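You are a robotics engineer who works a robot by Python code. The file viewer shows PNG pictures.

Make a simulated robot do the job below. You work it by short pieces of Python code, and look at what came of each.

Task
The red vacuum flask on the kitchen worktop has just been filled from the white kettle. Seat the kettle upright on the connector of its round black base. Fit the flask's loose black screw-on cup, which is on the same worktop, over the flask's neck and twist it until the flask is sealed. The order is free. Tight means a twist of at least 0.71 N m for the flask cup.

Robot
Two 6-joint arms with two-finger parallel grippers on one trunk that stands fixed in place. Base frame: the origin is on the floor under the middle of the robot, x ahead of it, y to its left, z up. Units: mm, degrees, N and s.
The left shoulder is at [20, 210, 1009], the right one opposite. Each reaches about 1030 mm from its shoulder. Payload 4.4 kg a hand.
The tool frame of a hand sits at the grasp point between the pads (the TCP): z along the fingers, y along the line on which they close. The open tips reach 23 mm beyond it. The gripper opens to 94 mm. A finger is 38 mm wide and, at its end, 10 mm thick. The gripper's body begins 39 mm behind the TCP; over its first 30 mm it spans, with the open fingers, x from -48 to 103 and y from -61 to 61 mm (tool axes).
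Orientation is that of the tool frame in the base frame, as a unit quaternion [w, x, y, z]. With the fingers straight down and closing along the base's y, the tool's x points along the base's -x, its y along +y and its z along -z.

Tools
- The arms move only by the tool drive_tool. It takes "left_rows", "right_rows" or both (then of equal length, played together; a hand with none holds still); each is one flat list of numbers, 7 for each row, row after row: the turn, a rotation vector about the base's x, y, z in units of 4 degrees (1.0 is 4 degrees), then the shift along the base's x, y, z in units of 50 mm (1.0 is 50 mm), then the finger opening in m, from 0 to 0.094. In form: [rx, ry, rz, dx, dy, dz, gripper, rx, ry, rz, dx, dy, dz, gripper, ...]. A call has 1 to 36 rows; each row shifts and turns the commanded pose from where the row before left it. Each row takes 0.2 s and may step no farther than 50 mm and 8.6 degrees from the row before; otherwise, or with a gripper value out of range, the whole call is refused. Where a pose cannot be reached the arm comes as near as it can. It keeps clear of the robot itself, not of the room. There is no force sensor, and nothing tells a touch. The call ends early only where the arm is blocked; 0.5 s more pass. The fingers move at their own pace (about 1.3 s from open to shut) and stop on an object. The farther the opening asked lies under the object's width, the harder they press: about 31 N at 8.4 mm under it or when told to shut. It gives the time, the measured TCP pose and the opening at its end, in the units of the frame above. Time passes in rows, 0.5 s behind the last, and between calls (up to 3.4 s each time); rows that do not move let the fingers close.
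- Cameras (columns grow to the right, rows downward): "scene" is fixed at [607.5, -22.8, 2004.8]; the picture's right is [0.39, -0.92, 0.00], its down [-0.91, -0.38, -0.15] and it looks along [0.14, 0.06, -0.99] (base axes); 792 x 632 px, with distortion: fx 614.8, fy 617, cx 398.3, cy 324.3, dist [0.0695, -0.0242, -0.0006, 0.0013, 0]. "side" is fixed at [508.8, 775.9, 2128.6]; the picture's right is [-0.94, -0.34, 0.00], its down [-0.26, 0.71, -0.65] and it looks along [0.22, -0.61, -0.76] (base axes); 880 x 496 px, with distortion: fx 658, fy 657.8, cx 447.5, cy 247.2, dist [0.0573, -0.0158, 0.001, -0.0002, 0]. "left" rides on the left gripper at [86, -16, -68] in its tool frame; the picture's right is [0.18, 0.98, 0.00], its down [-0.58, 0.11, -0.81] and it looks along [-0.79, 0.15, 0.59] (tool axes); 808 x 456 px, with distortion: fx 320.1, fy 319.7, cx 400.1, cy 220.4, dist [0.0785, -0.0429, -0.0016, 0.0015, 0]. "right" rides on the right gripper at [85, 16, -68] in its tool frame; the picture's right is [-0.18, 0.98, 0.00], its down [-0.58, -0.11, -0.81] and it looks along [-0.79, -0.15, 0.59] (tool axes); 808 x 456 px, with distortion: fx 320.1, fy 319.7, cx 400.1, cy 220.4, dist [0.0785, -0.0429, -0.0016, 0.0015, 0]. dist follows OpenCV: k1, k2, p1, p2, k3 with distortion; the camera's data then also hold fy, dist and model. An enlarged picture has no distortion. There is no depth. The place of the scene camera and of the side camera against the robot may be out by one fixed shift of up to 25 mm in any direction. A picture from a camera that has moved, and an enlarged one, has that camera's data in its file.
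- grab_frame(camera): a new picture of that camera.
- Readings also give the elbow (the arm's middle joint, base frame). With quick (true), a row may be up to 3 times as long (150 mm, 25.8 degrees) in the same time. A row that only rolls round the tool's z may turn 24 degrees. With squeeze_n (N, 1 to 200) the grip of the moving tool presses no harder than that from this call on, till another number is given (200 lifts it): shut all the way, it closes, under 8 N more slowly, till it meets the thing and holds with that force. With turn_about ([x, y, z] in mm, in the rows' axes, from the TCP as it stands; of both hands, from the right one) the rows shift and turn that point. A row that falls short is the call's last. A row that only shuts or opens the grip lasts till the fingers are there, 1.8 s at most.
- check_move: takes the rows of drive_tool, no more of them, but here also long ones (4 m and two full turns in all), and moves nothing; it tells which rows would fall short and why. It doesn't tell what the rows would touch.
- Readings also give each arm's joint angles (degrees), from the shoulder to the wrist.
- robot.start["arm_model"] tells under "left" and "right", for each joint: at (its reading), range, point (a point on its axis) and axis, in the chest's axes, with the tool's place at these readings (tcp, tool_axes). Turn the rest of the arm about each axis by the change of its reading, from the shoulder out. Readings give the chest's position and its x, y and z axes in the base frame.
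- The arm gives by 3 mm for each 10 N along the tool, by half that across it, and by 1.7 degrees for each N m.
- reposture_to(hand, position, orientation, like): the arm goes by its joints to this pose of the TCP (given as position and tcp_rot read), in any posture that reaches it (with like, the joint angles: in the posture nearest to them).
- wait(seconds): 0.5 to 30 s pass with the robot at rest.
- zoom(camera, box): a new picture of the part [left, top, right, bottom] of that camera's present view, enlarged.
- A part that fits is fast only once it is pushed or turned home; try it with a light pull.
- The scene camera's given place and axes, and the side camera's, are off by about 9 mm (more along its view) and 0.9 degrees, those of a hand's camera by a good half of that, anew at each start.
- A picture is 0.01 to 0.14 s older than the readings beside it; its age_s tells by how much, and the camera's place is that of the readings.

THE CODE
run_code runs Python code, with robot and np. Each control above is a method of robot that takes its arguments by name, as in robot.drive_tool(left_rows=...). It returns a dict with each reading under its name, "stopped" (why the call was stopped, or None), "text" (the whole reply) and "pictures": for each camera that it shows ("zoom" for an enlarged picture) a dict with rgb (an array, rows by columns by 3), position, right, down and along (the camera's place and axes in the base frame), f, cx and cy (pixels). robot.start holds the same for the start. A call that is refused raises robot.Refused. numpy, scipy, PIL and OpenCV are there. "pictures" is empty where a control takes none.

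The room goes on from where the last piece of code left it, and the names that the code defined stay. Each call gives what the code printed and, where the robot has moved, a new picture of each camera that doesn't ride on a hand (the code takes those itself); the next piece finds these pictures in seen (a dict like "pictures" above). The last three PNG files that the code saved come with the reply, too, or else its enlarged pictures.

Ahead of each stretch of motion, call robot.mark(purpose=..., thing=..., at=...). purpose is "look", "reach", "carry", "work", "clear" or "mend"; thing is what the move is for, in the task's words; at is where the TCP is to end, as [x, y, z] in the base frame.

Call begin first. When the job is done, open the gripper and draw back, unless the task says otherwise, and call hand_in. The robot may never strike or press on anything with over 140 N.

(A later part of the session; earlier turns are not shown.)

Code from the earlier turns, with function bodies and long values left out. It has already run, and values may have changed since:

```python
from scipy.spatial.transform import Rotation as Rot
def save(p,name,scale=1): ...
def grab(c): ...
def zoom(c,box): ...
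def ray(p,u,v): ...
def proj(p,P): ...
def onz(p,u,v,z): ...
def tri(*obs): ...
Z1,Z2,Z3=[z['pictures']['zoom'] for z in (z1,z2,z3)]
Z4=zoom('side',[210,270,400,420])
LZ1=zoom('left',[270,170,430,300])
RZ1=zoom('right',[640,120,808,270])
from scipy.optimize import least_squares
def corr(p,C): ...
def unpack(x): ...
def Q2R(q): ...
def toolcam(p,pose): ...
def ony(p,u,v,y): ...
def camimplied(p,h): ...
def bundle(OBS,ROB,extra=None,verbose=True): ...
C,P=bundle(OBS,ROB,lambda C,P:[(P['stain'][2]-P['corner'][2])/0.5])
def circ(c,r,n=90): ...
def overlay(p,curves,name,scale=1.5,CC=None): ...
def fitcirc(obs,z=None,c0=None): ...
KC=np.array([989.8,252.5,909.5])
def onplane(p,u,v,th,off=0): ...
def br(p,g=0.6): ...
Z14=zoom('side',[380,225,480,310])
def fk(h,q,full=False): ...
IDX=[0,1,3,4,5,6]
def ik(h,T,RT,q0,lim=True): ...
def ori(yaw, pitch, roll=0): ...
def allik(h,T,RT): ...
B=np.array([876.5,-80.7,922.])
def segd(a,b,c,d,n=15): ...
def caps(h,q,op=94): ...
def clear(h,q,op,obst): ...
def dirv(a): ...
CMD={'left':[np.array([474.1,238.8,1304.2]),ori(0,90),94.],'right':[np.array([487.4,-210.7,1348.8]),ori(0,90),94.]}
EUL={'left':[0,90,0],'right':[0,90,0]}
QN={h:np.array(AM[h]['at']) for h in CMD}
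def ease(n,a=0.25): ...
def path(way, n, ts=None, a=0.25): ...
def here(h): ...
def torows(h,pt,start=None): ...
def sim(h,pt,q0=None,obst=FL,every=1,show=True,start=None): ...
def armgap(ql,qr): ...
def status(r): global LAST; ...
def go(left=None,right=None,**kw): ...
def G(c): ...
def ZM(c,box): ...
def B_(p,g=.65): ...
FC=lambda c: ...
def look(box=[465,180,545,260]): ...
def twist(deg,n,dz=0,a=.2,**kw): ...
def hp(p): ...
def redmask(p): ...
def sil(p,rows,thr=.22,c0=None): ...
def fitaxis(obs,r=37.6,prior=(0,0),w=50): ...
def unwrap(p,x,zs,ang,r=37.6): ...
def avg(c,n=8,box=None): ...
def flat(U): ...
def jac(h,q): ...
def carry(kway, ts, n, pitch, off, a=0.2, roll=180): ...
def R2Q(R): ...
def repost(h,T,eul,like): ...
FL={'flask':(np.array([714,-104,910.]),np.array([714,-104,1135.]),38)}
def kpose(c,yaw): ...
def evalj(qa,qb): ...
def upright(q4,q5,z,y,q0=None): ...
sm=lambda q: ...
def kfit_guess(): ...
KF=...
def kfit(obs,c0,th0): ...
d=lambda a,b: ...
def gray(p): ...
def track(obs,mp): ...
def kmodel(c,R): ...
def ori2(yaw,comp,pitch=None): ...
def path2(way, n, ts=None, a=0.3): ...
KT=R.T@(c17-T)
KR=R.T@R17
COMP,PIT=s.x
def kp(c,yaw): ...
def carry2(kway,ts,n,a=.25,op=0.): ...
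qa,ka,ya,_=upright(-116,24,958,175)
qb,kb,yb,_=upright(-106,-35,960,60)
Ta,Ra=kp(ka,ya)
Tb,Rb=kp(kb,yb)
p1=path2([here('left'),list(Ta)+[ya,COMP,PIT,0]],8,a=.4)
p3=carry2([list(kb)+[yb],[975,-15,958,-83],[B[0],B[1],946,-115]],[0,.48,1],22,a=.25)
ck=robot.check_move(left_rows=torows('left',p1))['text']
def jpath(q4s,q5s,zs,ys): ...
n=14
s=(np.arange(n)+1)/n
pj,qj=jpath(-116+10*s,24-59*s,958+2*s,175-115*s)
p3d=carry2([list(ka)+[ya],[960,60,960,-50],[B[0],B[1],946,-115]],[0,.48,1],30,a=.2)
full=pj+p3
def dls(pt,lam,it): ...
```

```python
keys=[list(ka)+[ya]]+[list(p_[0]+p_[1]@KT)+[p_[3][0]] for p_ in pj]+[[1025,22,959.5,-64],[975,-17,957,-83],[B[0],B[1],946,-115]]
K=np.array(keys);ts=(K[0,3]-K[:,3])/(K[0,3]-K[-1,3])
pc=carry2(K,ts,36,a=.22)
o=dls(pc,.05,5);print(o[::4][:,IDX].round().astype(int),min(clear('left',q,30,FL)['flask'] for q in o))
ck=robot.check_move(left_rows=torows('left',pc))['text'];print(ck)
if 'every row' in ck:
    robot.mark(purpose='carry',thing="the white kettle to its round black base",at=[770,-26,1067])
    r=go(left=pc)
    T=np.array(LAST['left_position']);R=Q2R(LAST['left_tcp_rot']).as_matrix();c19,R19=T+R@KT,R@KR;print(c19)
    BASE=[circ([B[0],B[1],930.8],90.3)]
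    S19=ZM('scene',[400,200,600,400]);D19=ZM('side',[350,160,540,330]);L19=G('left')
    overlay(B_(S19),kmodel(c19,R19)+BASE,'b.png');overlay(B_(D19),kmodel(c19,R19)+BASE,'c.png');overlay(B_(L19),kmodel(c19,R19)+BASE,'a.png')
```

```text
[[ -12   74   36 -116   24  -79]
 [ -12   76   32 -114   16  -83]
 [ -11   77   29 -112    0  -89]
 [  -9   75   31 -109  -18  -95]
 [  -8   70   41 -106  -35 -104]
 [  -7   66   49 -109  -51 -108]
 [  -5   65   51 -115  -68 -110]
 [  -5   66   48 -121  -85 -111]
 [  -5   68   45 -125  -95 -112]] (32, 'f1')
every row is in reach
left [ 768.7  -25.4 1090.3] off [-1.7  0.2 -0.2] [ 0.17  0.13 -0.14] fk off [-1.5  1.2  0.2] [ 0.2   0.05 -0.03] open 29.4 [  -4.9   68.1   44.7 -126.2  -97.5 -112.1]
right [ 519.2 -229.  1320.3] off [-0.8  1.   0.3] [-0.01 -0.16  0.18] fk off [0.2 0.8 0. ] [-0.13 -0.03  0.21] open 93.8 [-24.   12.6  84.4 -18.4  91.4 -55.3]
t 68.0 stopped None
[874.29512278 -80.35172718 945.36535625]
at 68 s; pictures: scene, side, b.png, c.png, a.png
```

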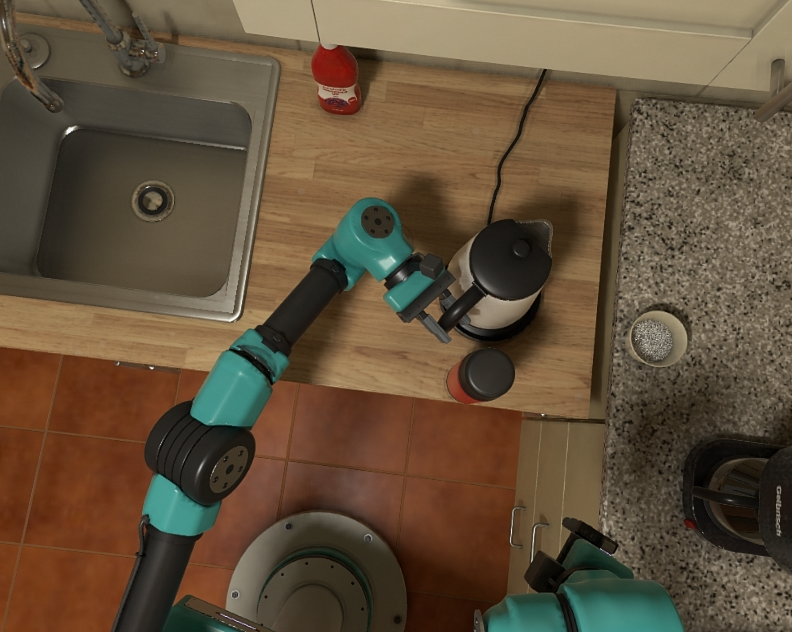

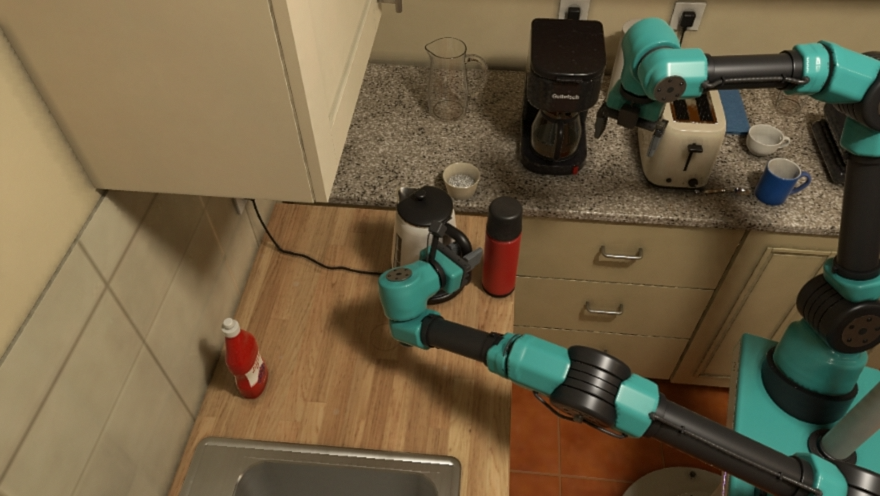

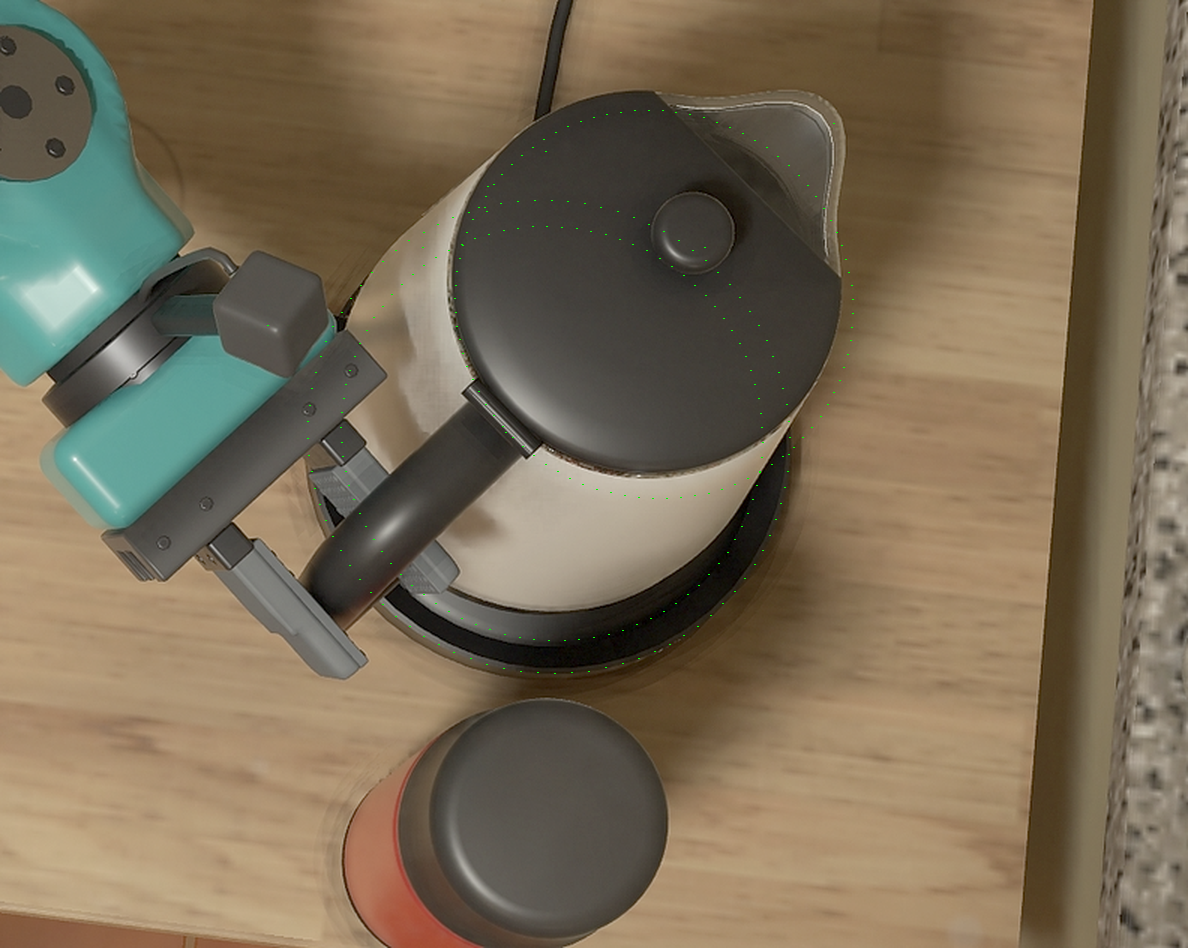

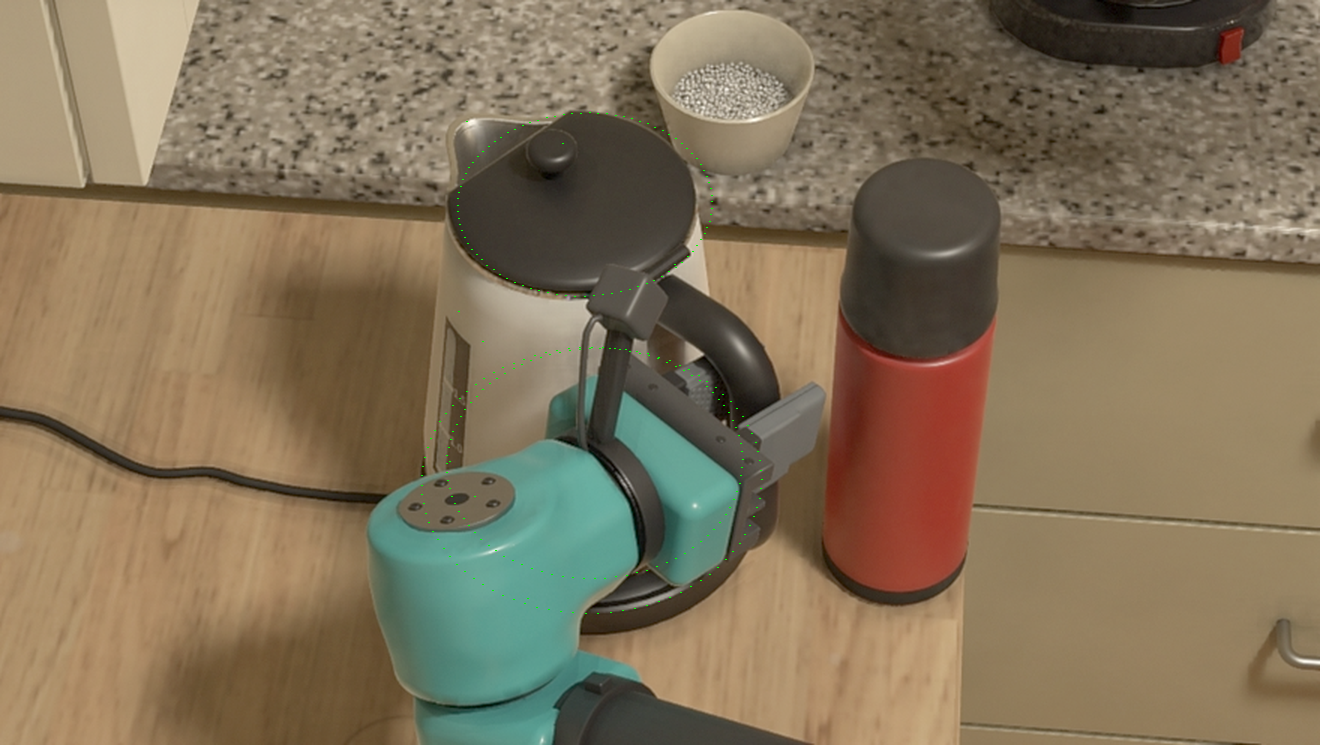

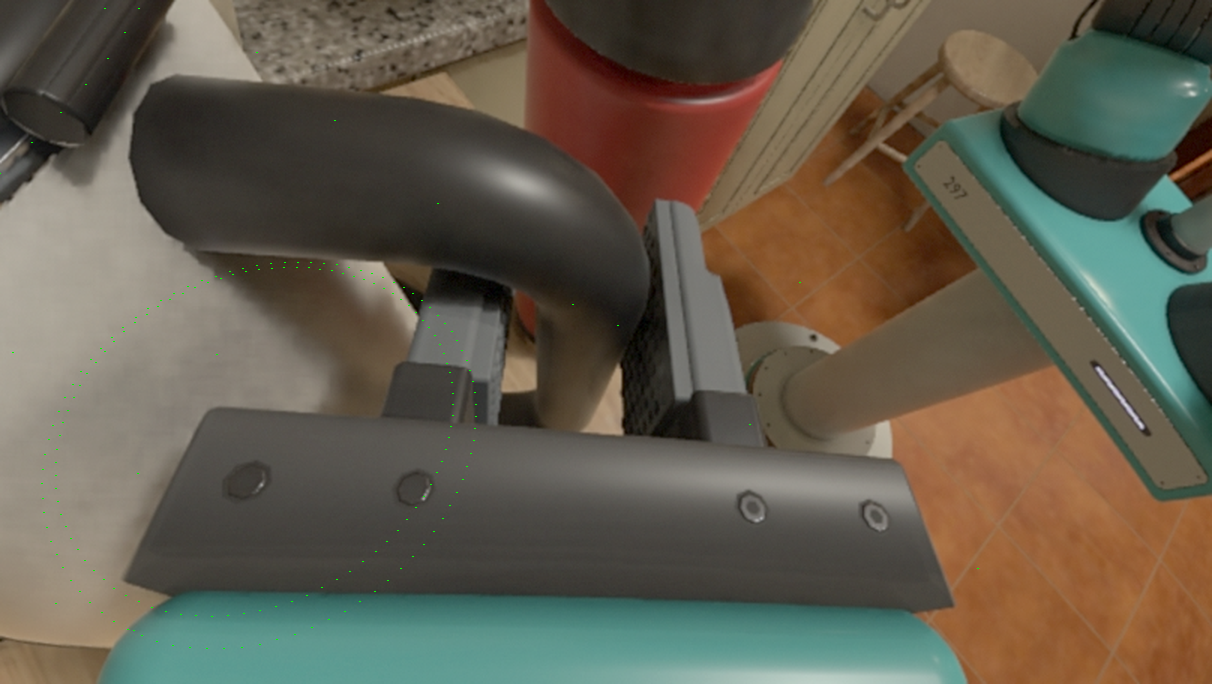

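```python
S20=ZM('scene',[435,255,555,350]);R20=ZM('right',[140,40,340,240]);D20=ZM('side',[380,175,480,310])
save(br(S20,.5),'a.png',1.5);save(br(R20,.55),'b.png',1.5);save(br(D20,.55),'c.png',1.5)
```

```text
at 68 s; pictures: a.png, b.png, c.png
```

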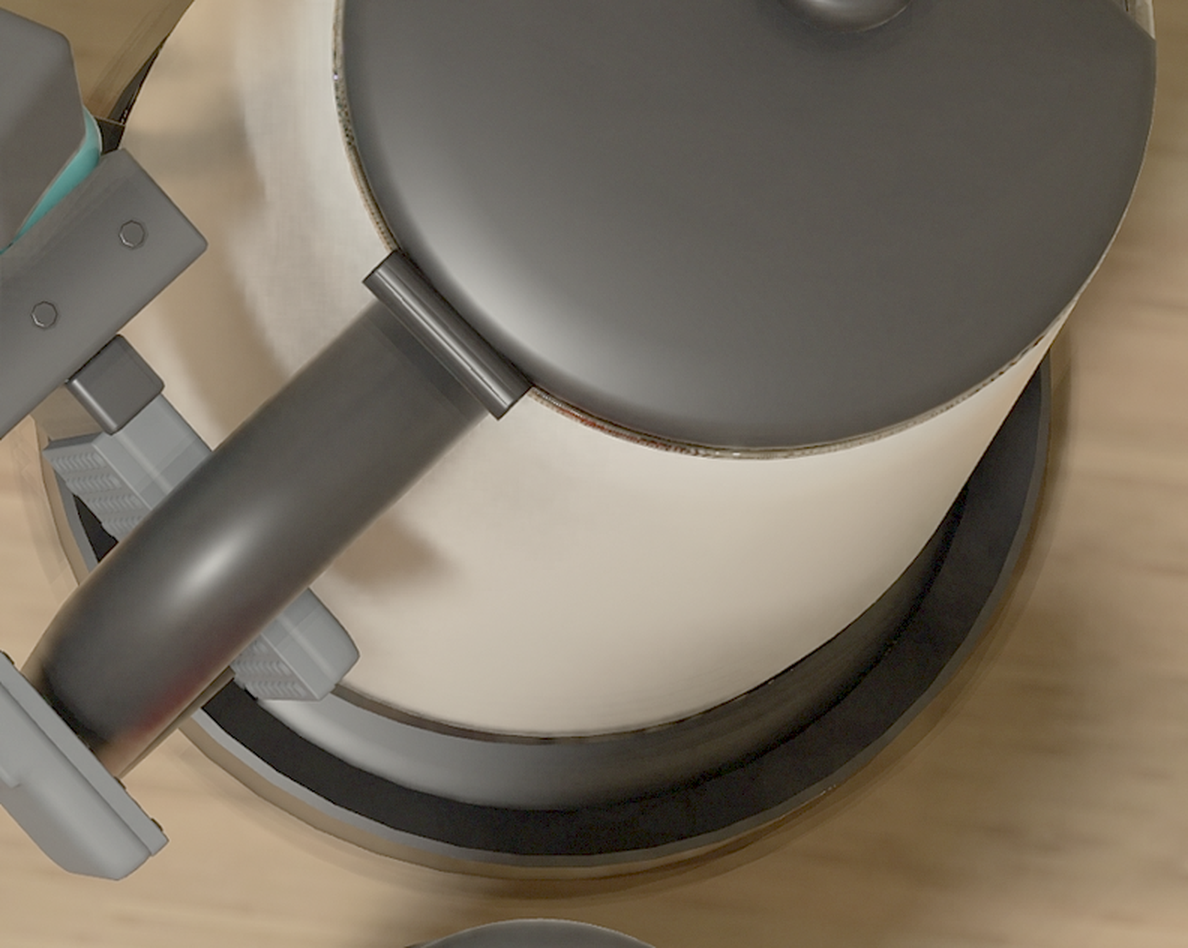

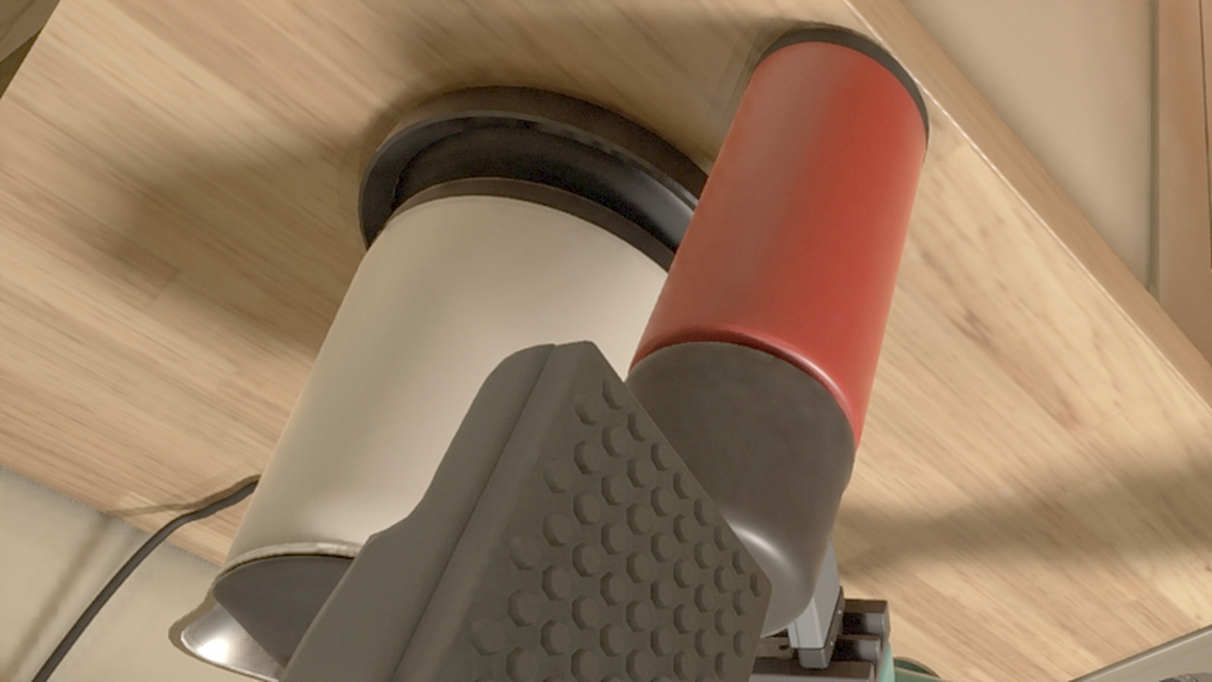

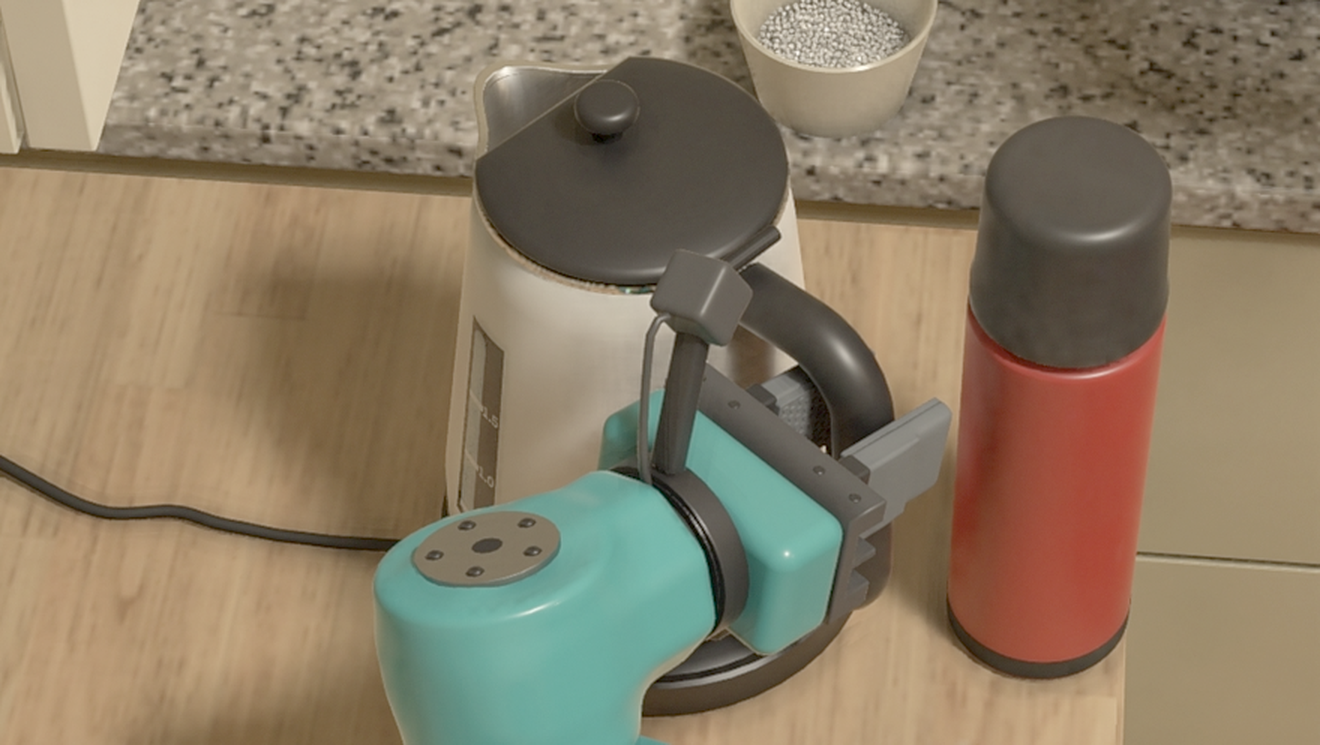

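```python
def cres(p,u,v,s,c,R,h,r):
    o,d=ray(corr(p,C),(u+.5)/s-.5,(v+.5)/s-.5);o=R.T@(o-c);d=R.T@d;X=o+d*(h-o[2])/d[2];return np.hypot(X[0],X[1])-r
ref=[(Z1,330,539,1),(Z1,250,512,1),(Z1,430,509,1),(LZ1,430,79,1),(LZ1,520,101,1),(LZ1,368,91,1),(RZ1,290,72,1),(RZ1,345,78,1),(Z4,480,460,1),(Z4,410,440,1),(Z4,560,434,1)]
s=least_squares(lambda x:[cres(*o,KC,np.eye(3),x[0],x[1]) for o in ref],[12,78]);HB,RB=s.x;print(s.x.round(1),s.fun.round(1))
band=[(S20,340,686,1.5),(S20,450,723,1.5),(S20,560,737,1.5),(S20,700,712,1.5),(S20,800,661,1.5),(S20,900,578,1.5),(S20,128,118,1.5),(S20,160,45,1.5),(R20,400,214,1.5),(R20,475,195,1.5),(R20,560,210,1.5),(R20,660,265,1.5)]
bot=[(R20,420,189,1.5),(R20,485,177,1.5),(R20,570,193,1.5),(R20,665,245,1.5)]
pts=[(S19,'knob',693,232,1.5),(S19,'spout',833,104,1.5),(S19,'hinge',502,419,1.5),(D20,'knob',606,103,1.5),(D20,'spout',484,70,1.5),(D20,'g_ts',472,315,1.5),(D20,'g_th',504,349,1.5)]
def kfit2(pts,edges,c0,R0):
    def pose(x): return x[:3],Rot.from_euler('ZYX',x[3:],degrees=True).as_matrix()
    def res(x):
        c,R=pose(x)
        return np.concatenate([(proj(corr(p,C),c+R@KF[n])[0]-((np.array([u,v])+.5)/s-.5))/2.5 for p,n,u,v,s in pts]+[[cres(*o,c,R,h,r) for o in L] for L,h,r in edges])
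    s=least_squares(res,list(c0)+list(Rot.from_matrix(R0).as_euler('ZYX',degrees=True)),loss='soft_l1');c,R=pose(s.x)
    print(s.x.round(1),s.fun.round(1));return c,R
c20,R20k=kfit2(pts,[(band,HB,RB),(bot,0.5,77.5)],c19,R19)
rim=[(S20,560,867,1.5),(S20,350,832,1.5),(S20,220,747,1.5),(S20,800,792,1.5),(S20,950,660,1.5),(S20,1040,500,1.5),(S20,75,545,1.5),(R20,360,205,1.5),(R20,490,112,1.5),(R20,400,132,1.5),(R20,620,146,1.5),(D20,680,680,1.5),(D20,750,659,1.5),(Z14,210,262,1),(Z14,445,83,1),(Z14,663,260,1),(Z14,430,438,1),(Z2,514,58,1),(Z2,682,222,1)]
s=least_squares(lambda x:[cres(*o,np.array([x[0],x[1],x[2]]),np.eye(3),0,x[3]) for o in rim],[876,-81,931,90]);print('base',s.x.round(1),s.fun.round(1));BF=s.x
BASE=[circ(BF[:3],BF[3])]
km=kmodel(c20,R20k)+[circ([0,0,HB],RB)@R20k.T+c20]
overlay(B_(S20),km+BASE,'a.png');overlay(B_(R20),km+BASE,'b.png');overlay(B_(D20),km+BASE,'c.png')
```

```text
[18.6 79.5] [-0.6  2.3  1.  -0.4 -0.  -1.6  2.1 -0.9 -0.2 -3.3  1.5]
[ 8.828e+02 -7.290e+01  9.428e+02  1.559e+02  2.000e-01 -1.800e+00] [ 2.3  0.5 -1.4  0.9  0.1 -0.4  0.5  0.3  0.3  1.7 -0.  -0.  -0.5  0.7
  0.1 -0.6 -0.2 -0.3 -0.6  0.3 -1.2 -0.3 -2.  -0.1  1.5  3.5  0.  -0.7
 -0.4  1.8]
base [875.8 -81.4 930.7  89.4] [-0.1  1.5  1.  -2.  -1.5  1.4  1.2 -3.1  0.8 -0.8  3.5 -2.8 -4.6  1.3
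 -0.1  0.4  1.7  1.6  0.5]
at 68 s; pictures: a.png, b.png, c.png
```

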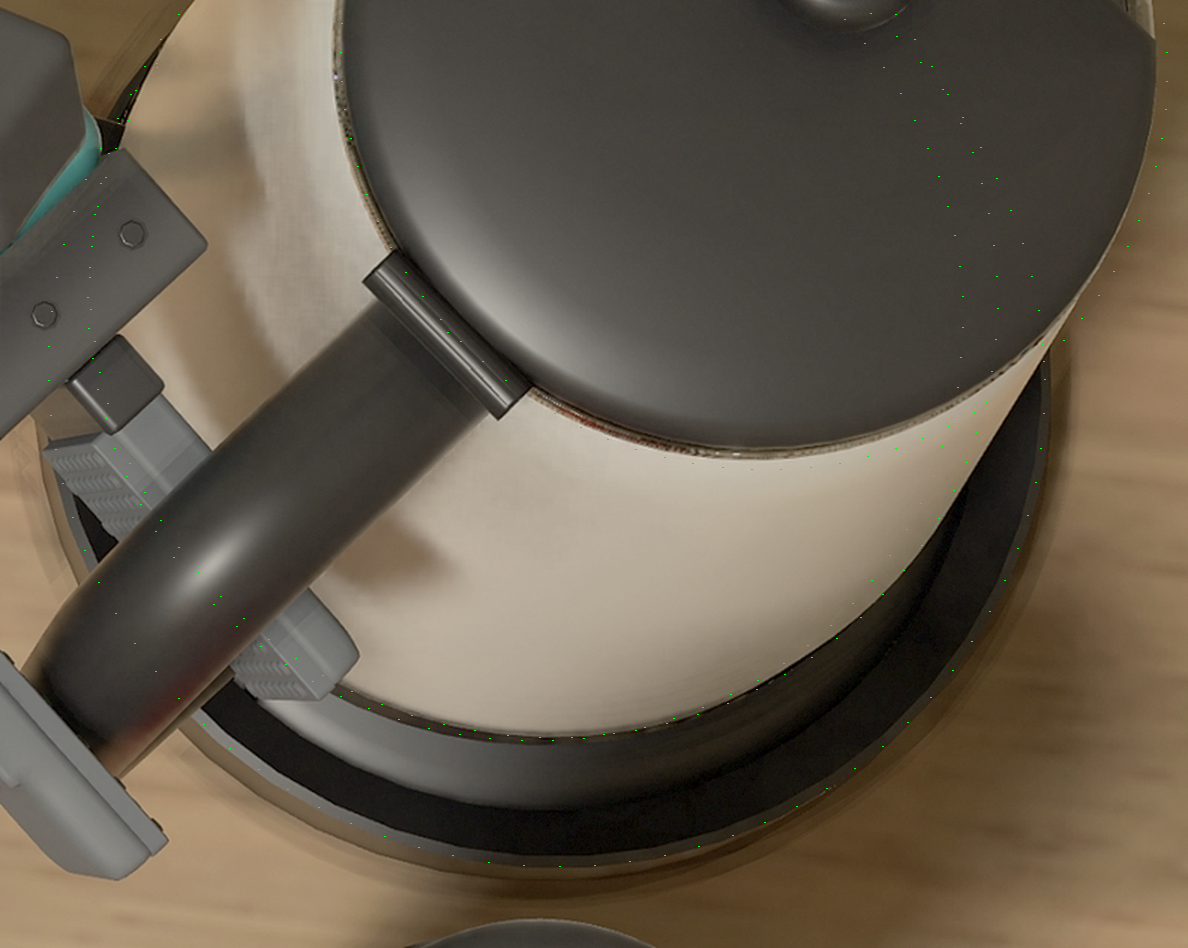

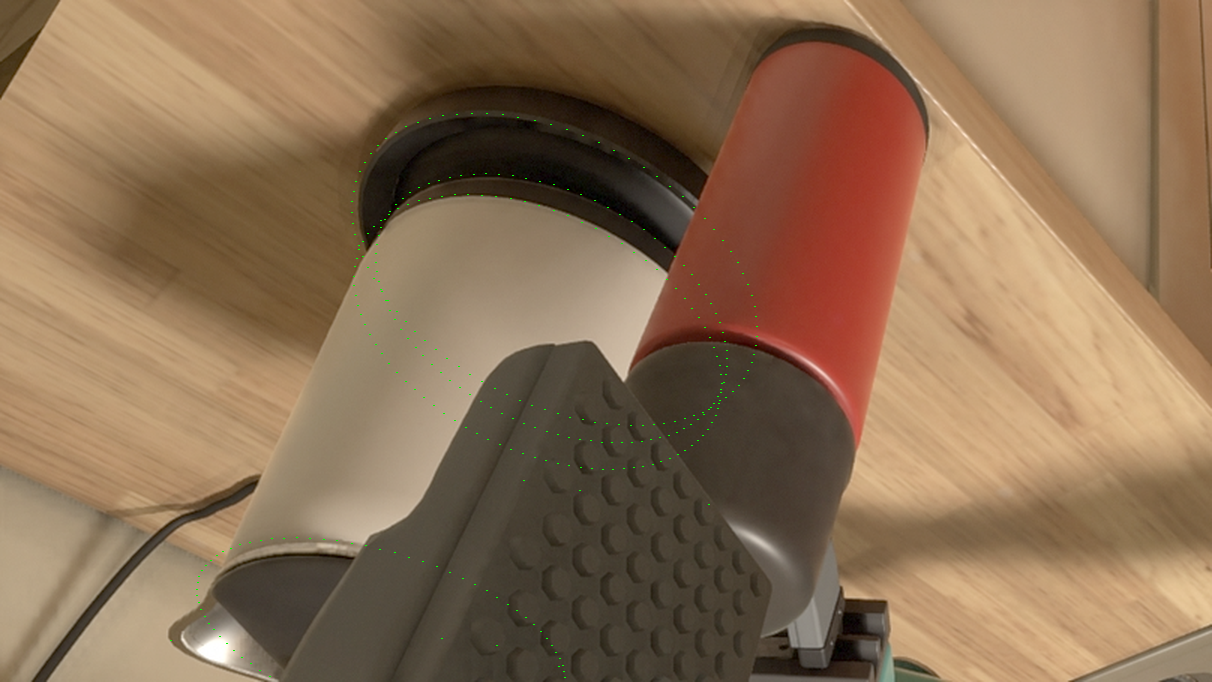

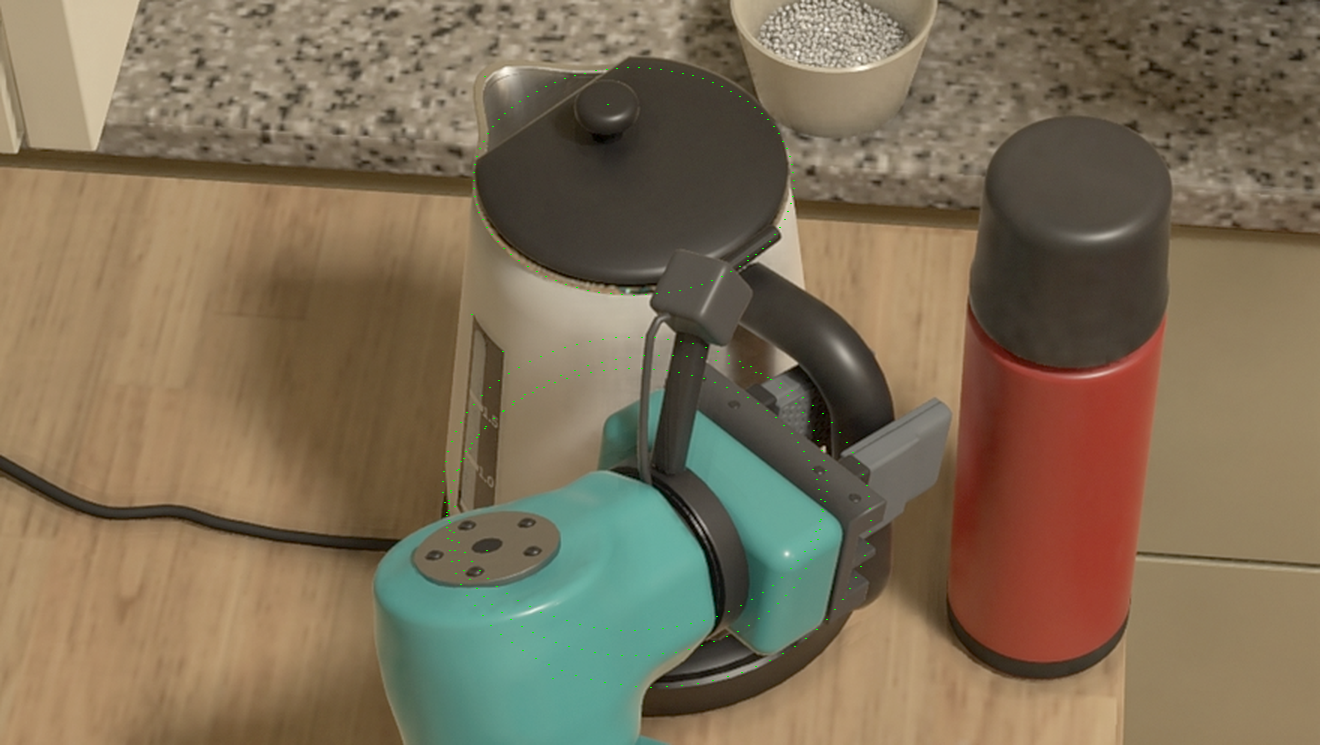

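```python
Tc,Rc=CMD['left'][:2]
KT=Rc.T@(c20-Tc);KR=Rc.T@R20k;UP=KR[:,2];print(KT.round(1))
s=least_squares(lambda x:(ori2(0,*x)@UP)[:2],[0,11]);print(s.x)
COMP=s.x[0];PIT=.3*PIT+.7*s.x[1]
BC=np.array([876.1,-81.1])
for yaw in(-115,-118,-120,-122):
    T2,R2=kp([*BC,922],yaw);q,e=ik('left',T2,R2,QN['left']);print(yaw,T2.round(1),q.round()[IDX],round(e,1),round(sm(q),2),clear('left',q,48,FL))
print('floor',fitcirc([(Z14,239,268),(Z14,445,112),(Z14,633,262),(Z14,430,422),(Z2,366,226),(Z2,660,226),(Z2,514,80),(Z2,514,372),(S20,373,540)],c0=[875,-80,80,920]))
```

```text
[-146.5 -121.    24.2]
[0.11974971 9.35562209]
-115 [ 765.6  -31.  1070.2] [  -5.   68.   48. -125.  -96. -115.] 0.0 0.3 {'flask': (27, 'f1'), 'table': (80, 'knuckle')}
-118 [ 768.4  -25.3 1070.2] [  -5.   71.   41. -126. -101. -113.] 0.0 0.24 {'flask': (35, 'f1'), 'table': (78, 'knuckle')}
-120 [ 770.4  -21.6 1070.2] [  -4.   74.   35. -126. -105. -110.] 0.0 0.17 {'flask': (40, 'f1'), 'table': (77, 'knuckle')}
-122 [ 772.5  -18.  1070.2] [  -4.   80.   23. -125. -111. -105.] 0.0 0.04 {'flask': (45, 'f1'), 'table': (76, 'knuckle')}
floor (array([876.8, -81.7,  79.2, 923.7]), array([-0.4, -0.2, -0.4, -0.2, -0.1, -0.1,  0.7,  0.8, -0. ,  0. ]))
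at 68 s; pictures: none, as the robot has not moved
```

```python
T1,_=kp([*BC,938],-118);T2,_=kp([*BC,923],-118)
robot.mark(purpose='carry',thing="seat the white kettle on its base",at=[float(x) for x in T2.round()])
p=path2([here('left'),list(T1)+[-118,COMP,PIT,0],list(T2)+[-118,COMP,PIT,0]],10,ts=[0,.5,1],a=.25)
r=go(left=p)
T=np.array(LAST['left_position']);R=Q2R(LAST['left_tcp_rot']).as_matrix();c21,R21k=T+R@KT,R@KR;print(c21)
S21=ZM('scene',[435,255,555,350]);R21=ZM('right',[140,40,340,240]);D21=ZM('side',[380,175,480,310])
km=kmodel(c21,R21k)
overlay(B_(S21,.5),km+BASE,'a.png');overlay(B_(R21,.55),km+BASE,'b.png');overlay(B_(D21),km+BASE,'c.png')
```

```text
left [ 766.   -25.5 1070.1] off [-2.4 -0.2 -1.1] [0.08 0.05 0.34] fk off [-1.3  1.3  0.7] [0.07 0.05 0.19] open 29.3 [  -4.5   70.7   42.4 -126.2 -100.7 -112.9]
right [ 519.2 -229.  1320.3] off [-0.8  1.   0.3] [-0.01 -0.16  0.18] fk off [0.2 0.8 0. ] [-0.13 -0.03  0.21] open 93.8 [-24.   12.6  84.4 -18.4  91.4 -55.3]
t 71.1 stopped None
[873.89565466 -80.42672202 921.69013687]
at 71 s; pictures: scene, side, a.png, b.png, c.png
```

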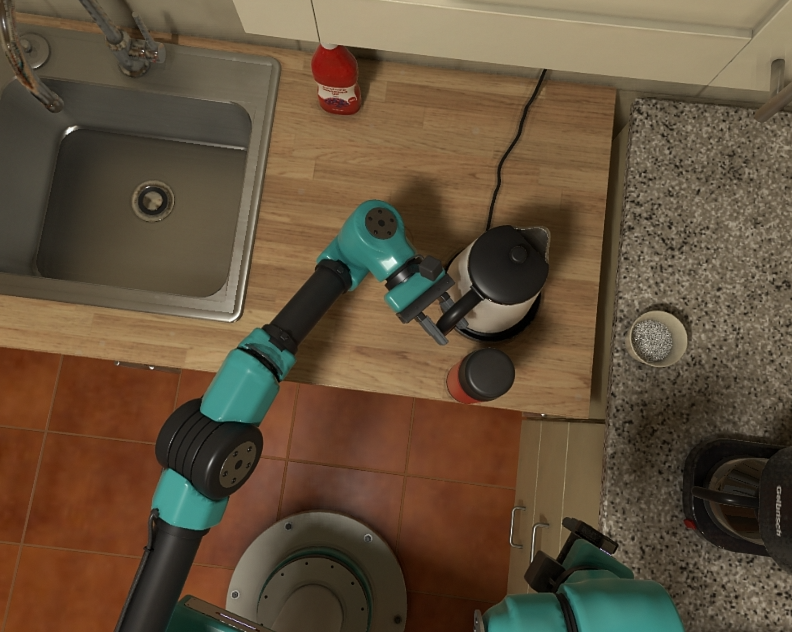

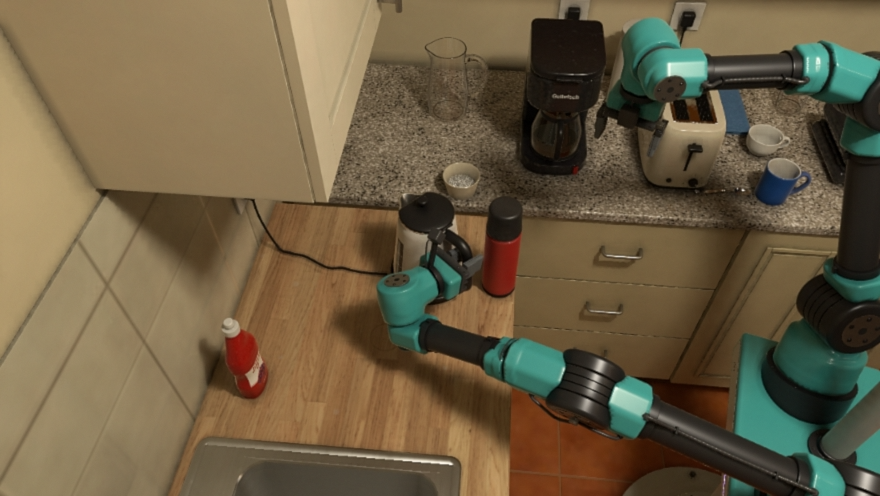

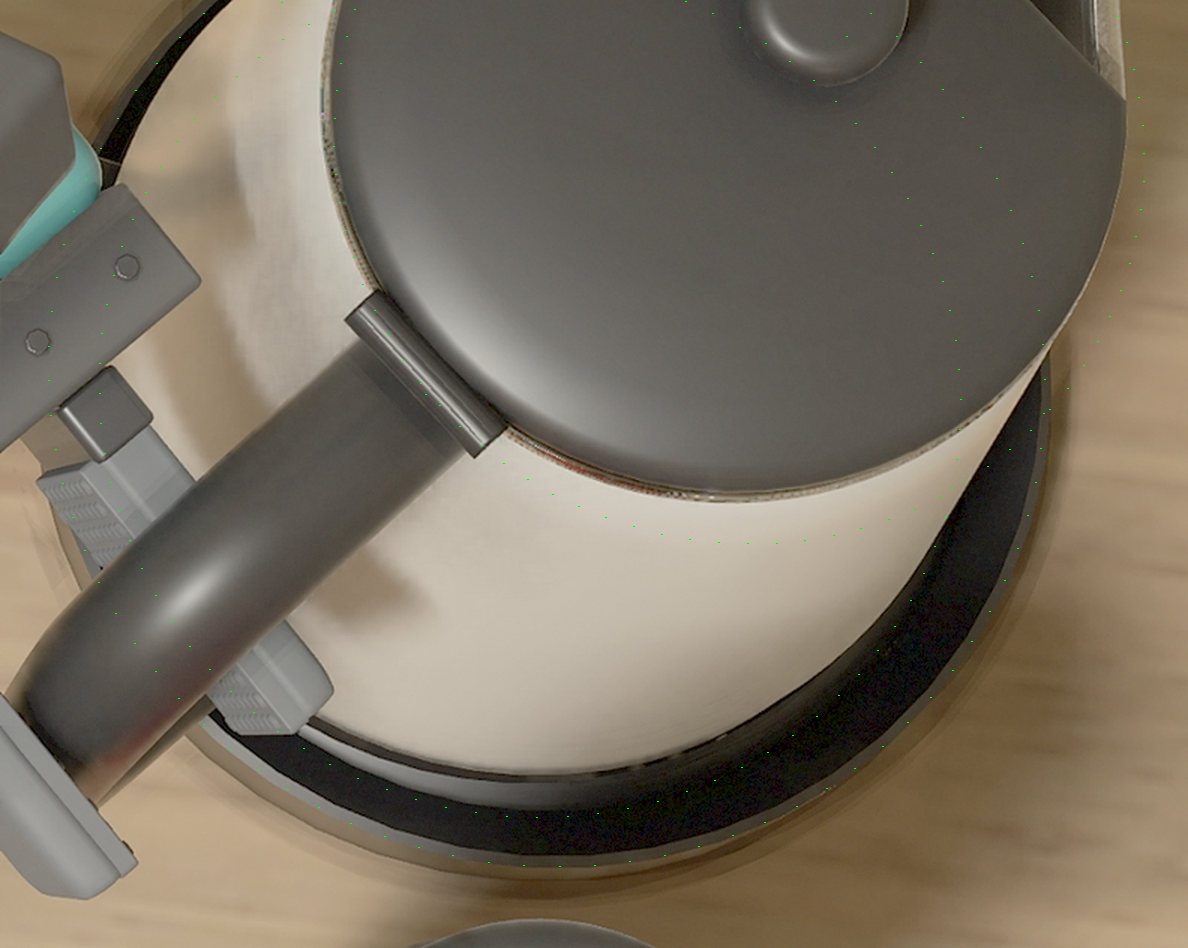

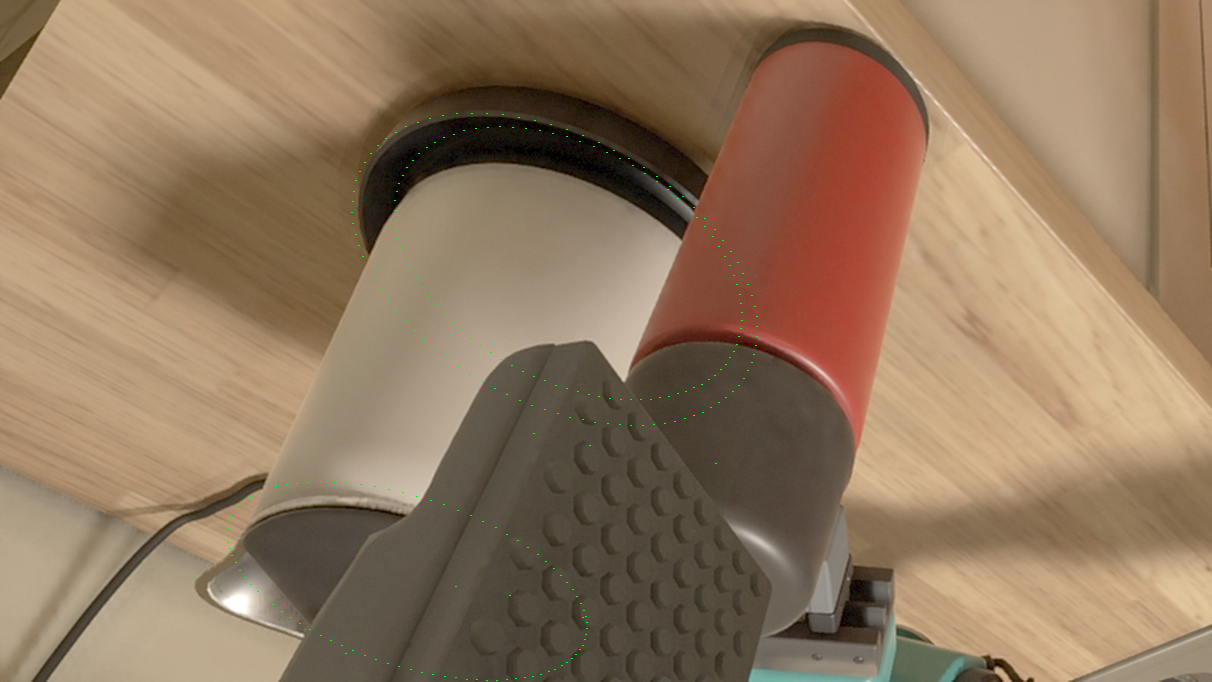

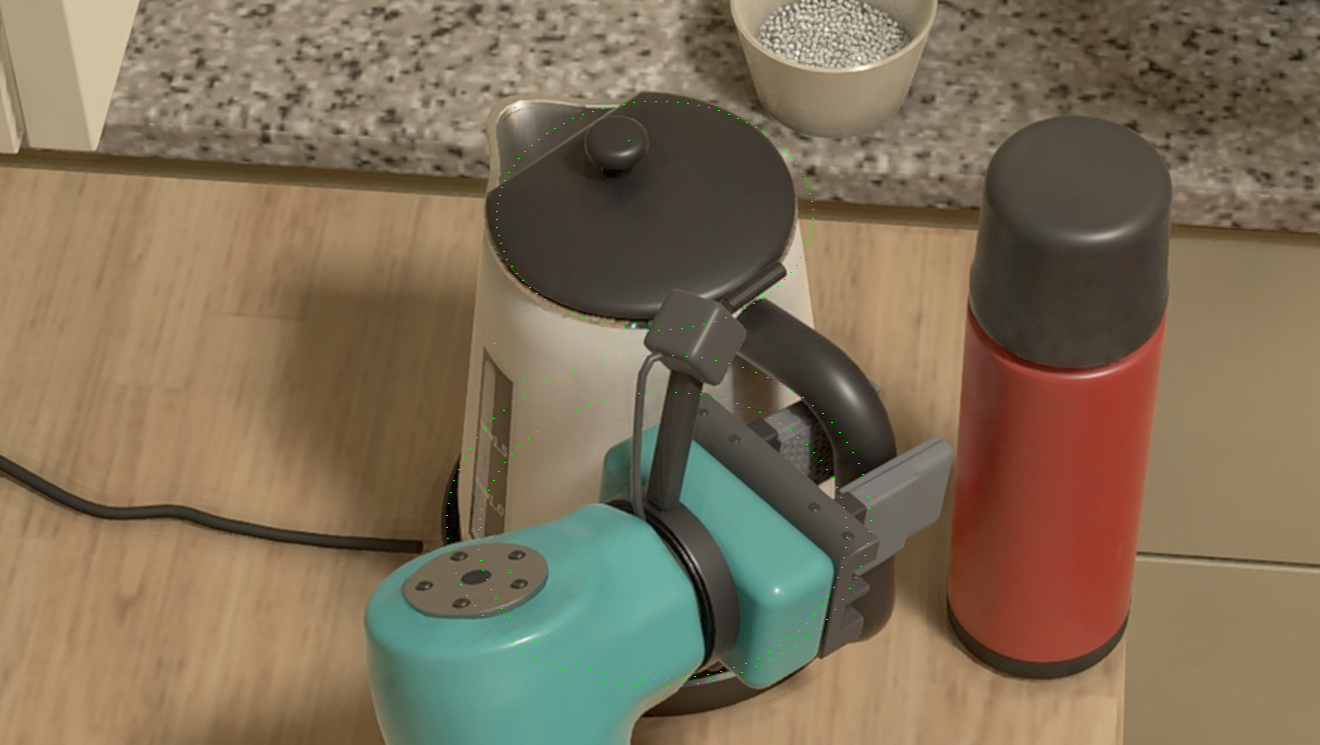

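```python
S21w=ZM('scene',[400,200,600,400])
band=[(S21,315,715,1.5),(S21,420,756,1.5),(S21,540,775,1.5),(S21,680,755,1.5),(S21,800,688,1.5),(S21,900,592,1.5),(S21,123,160,1.5),(S21,170,65,1.5),(S21,225,5,1.5),(R21,420,181,1.5),(R21,490,163,1.5),(R21,580,180,1.5),(R21,675,234,1.5)]
pts=[(S21,'knob',826,8,1.5),(S21,'hinge',426,374,1.5),(D21,'knob',616,138,1.5),(D21,'spout',499,103,1.5),(D21,'g_ts',484,347,1.5),(D21,'g_th',513,383,1.5)]
c21,R21k=kfit2(pts,[(band,HB,RB)],c21,R21k)
km=kmodel(c21,R21k)
overlay(B_(S21w,.5),km+BASE,'a.png');L21=G('left');save(br(L21),'b.png',1.2)
```

```text
[ 8.793e+02 -7.500e+01  9.233e+02  1.550e+02  3.000e-01 -1.500e+00] [ 2.3 -0.3 -0.9  0.5  0.7  0.8 -0.   2.  -0.2 -0.1 -0.2  0.3 -0.2 -0.6
 -0.1  0.3 -0.5  0.3 -1.   0.2  0.2 -1.8 -0.4  0.9  3.1]
at 71 s; pictures: a.png, b.png
```

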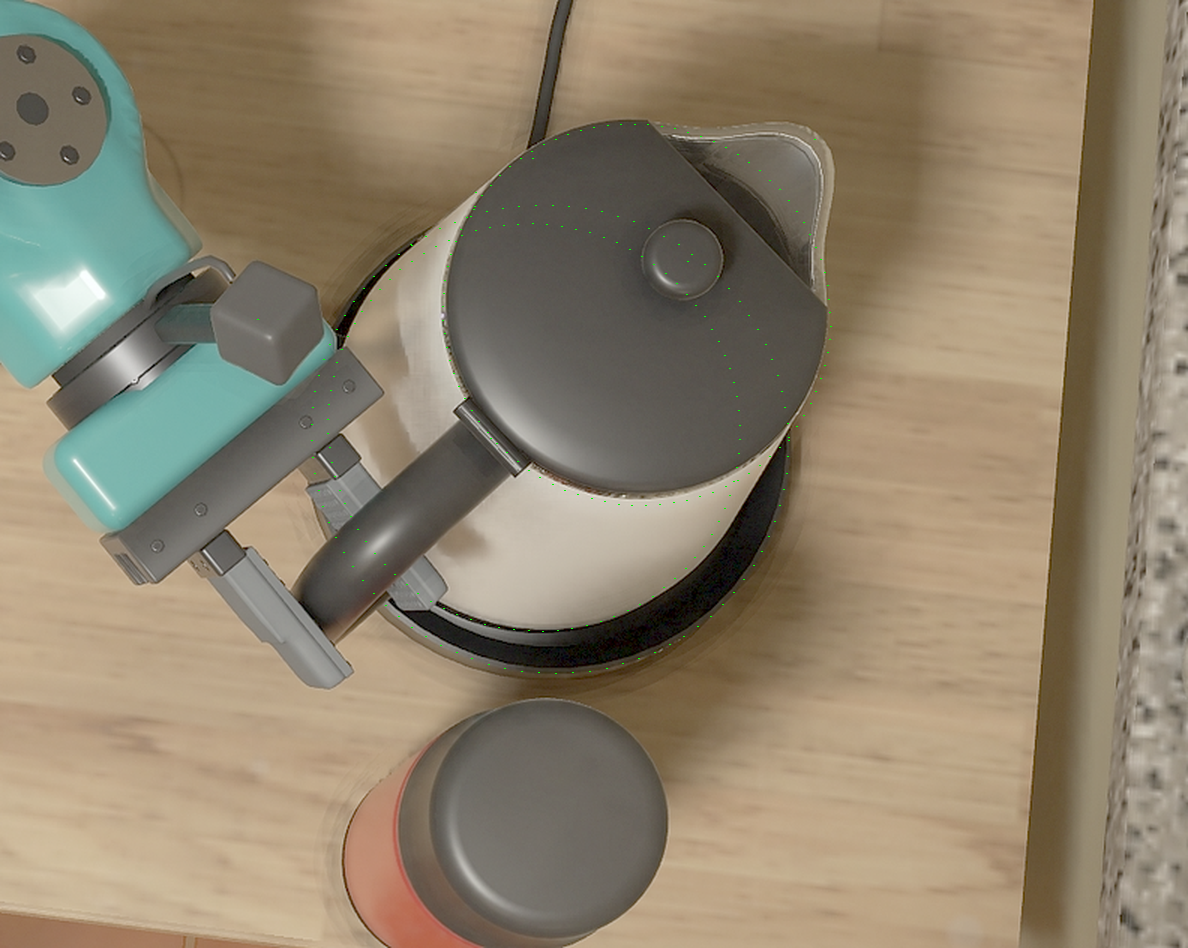

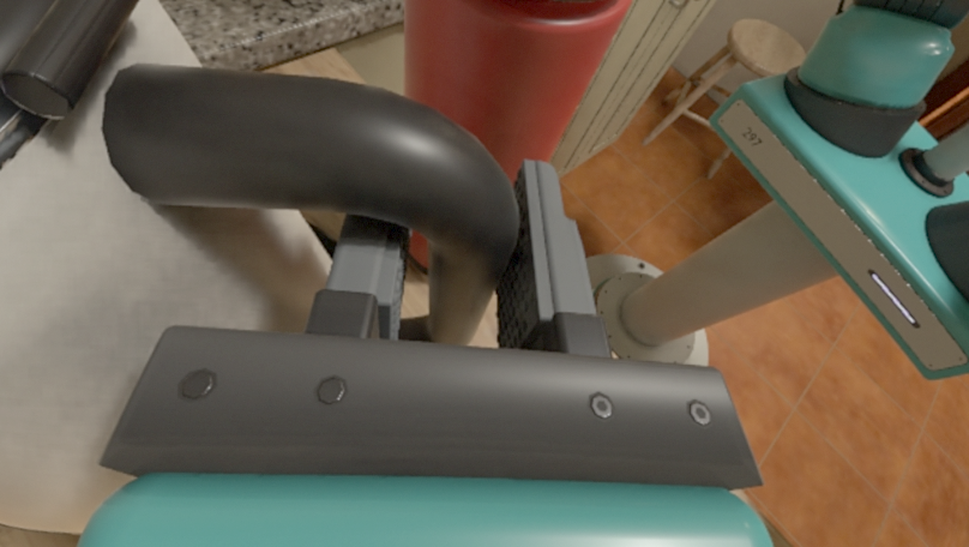

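```python
h=here('left');g=list(h);g[0]-=3.2;g[1]-=6;g2=list(g);g2[2]-=5
r=go(left=path2([h,g,g2],6,a=.25))
S22=ZM('scene',[435,255,555,350]);R22=ZM('right',[140,40,340,240]);D22=ZM('side',[380,175,480,310])
km=kmodel(np.array([*BC,921]),Rot.from_euler('z',155,degrees=True).as_matrix())
overlay(B_(S22,.5),km+BASE,'a.png');overlay(B_(R22,.55),km+BASE,'b.png');overlay(B_(D22),km+BASE,'c.png')
```

```text
left [ 763.7  -28.8 1067.7] off [-1.5  2.5  1.5] [-0.16 -0.18  0.27] fk off [-1.7  2.5  1.1] [-0.18 -0.12  0.19] open 28.7 [  -4.7   70.    44.9 -126.2  -99.5 -114.5]
right [ 519.  -229.  1320.3] off [-1.   1.   0.3] [-0.01 -0.16  0.18] fk off [ 0.1  1.1 -0.1] [-0.04  0.01  0.21] open 93.8 [-24.   12.6  84.4 -18.3  91.4 -55.3]
t 72.7 stopped None
at 73 s; pictures: scene, side, a.png, b.png, c.png
```

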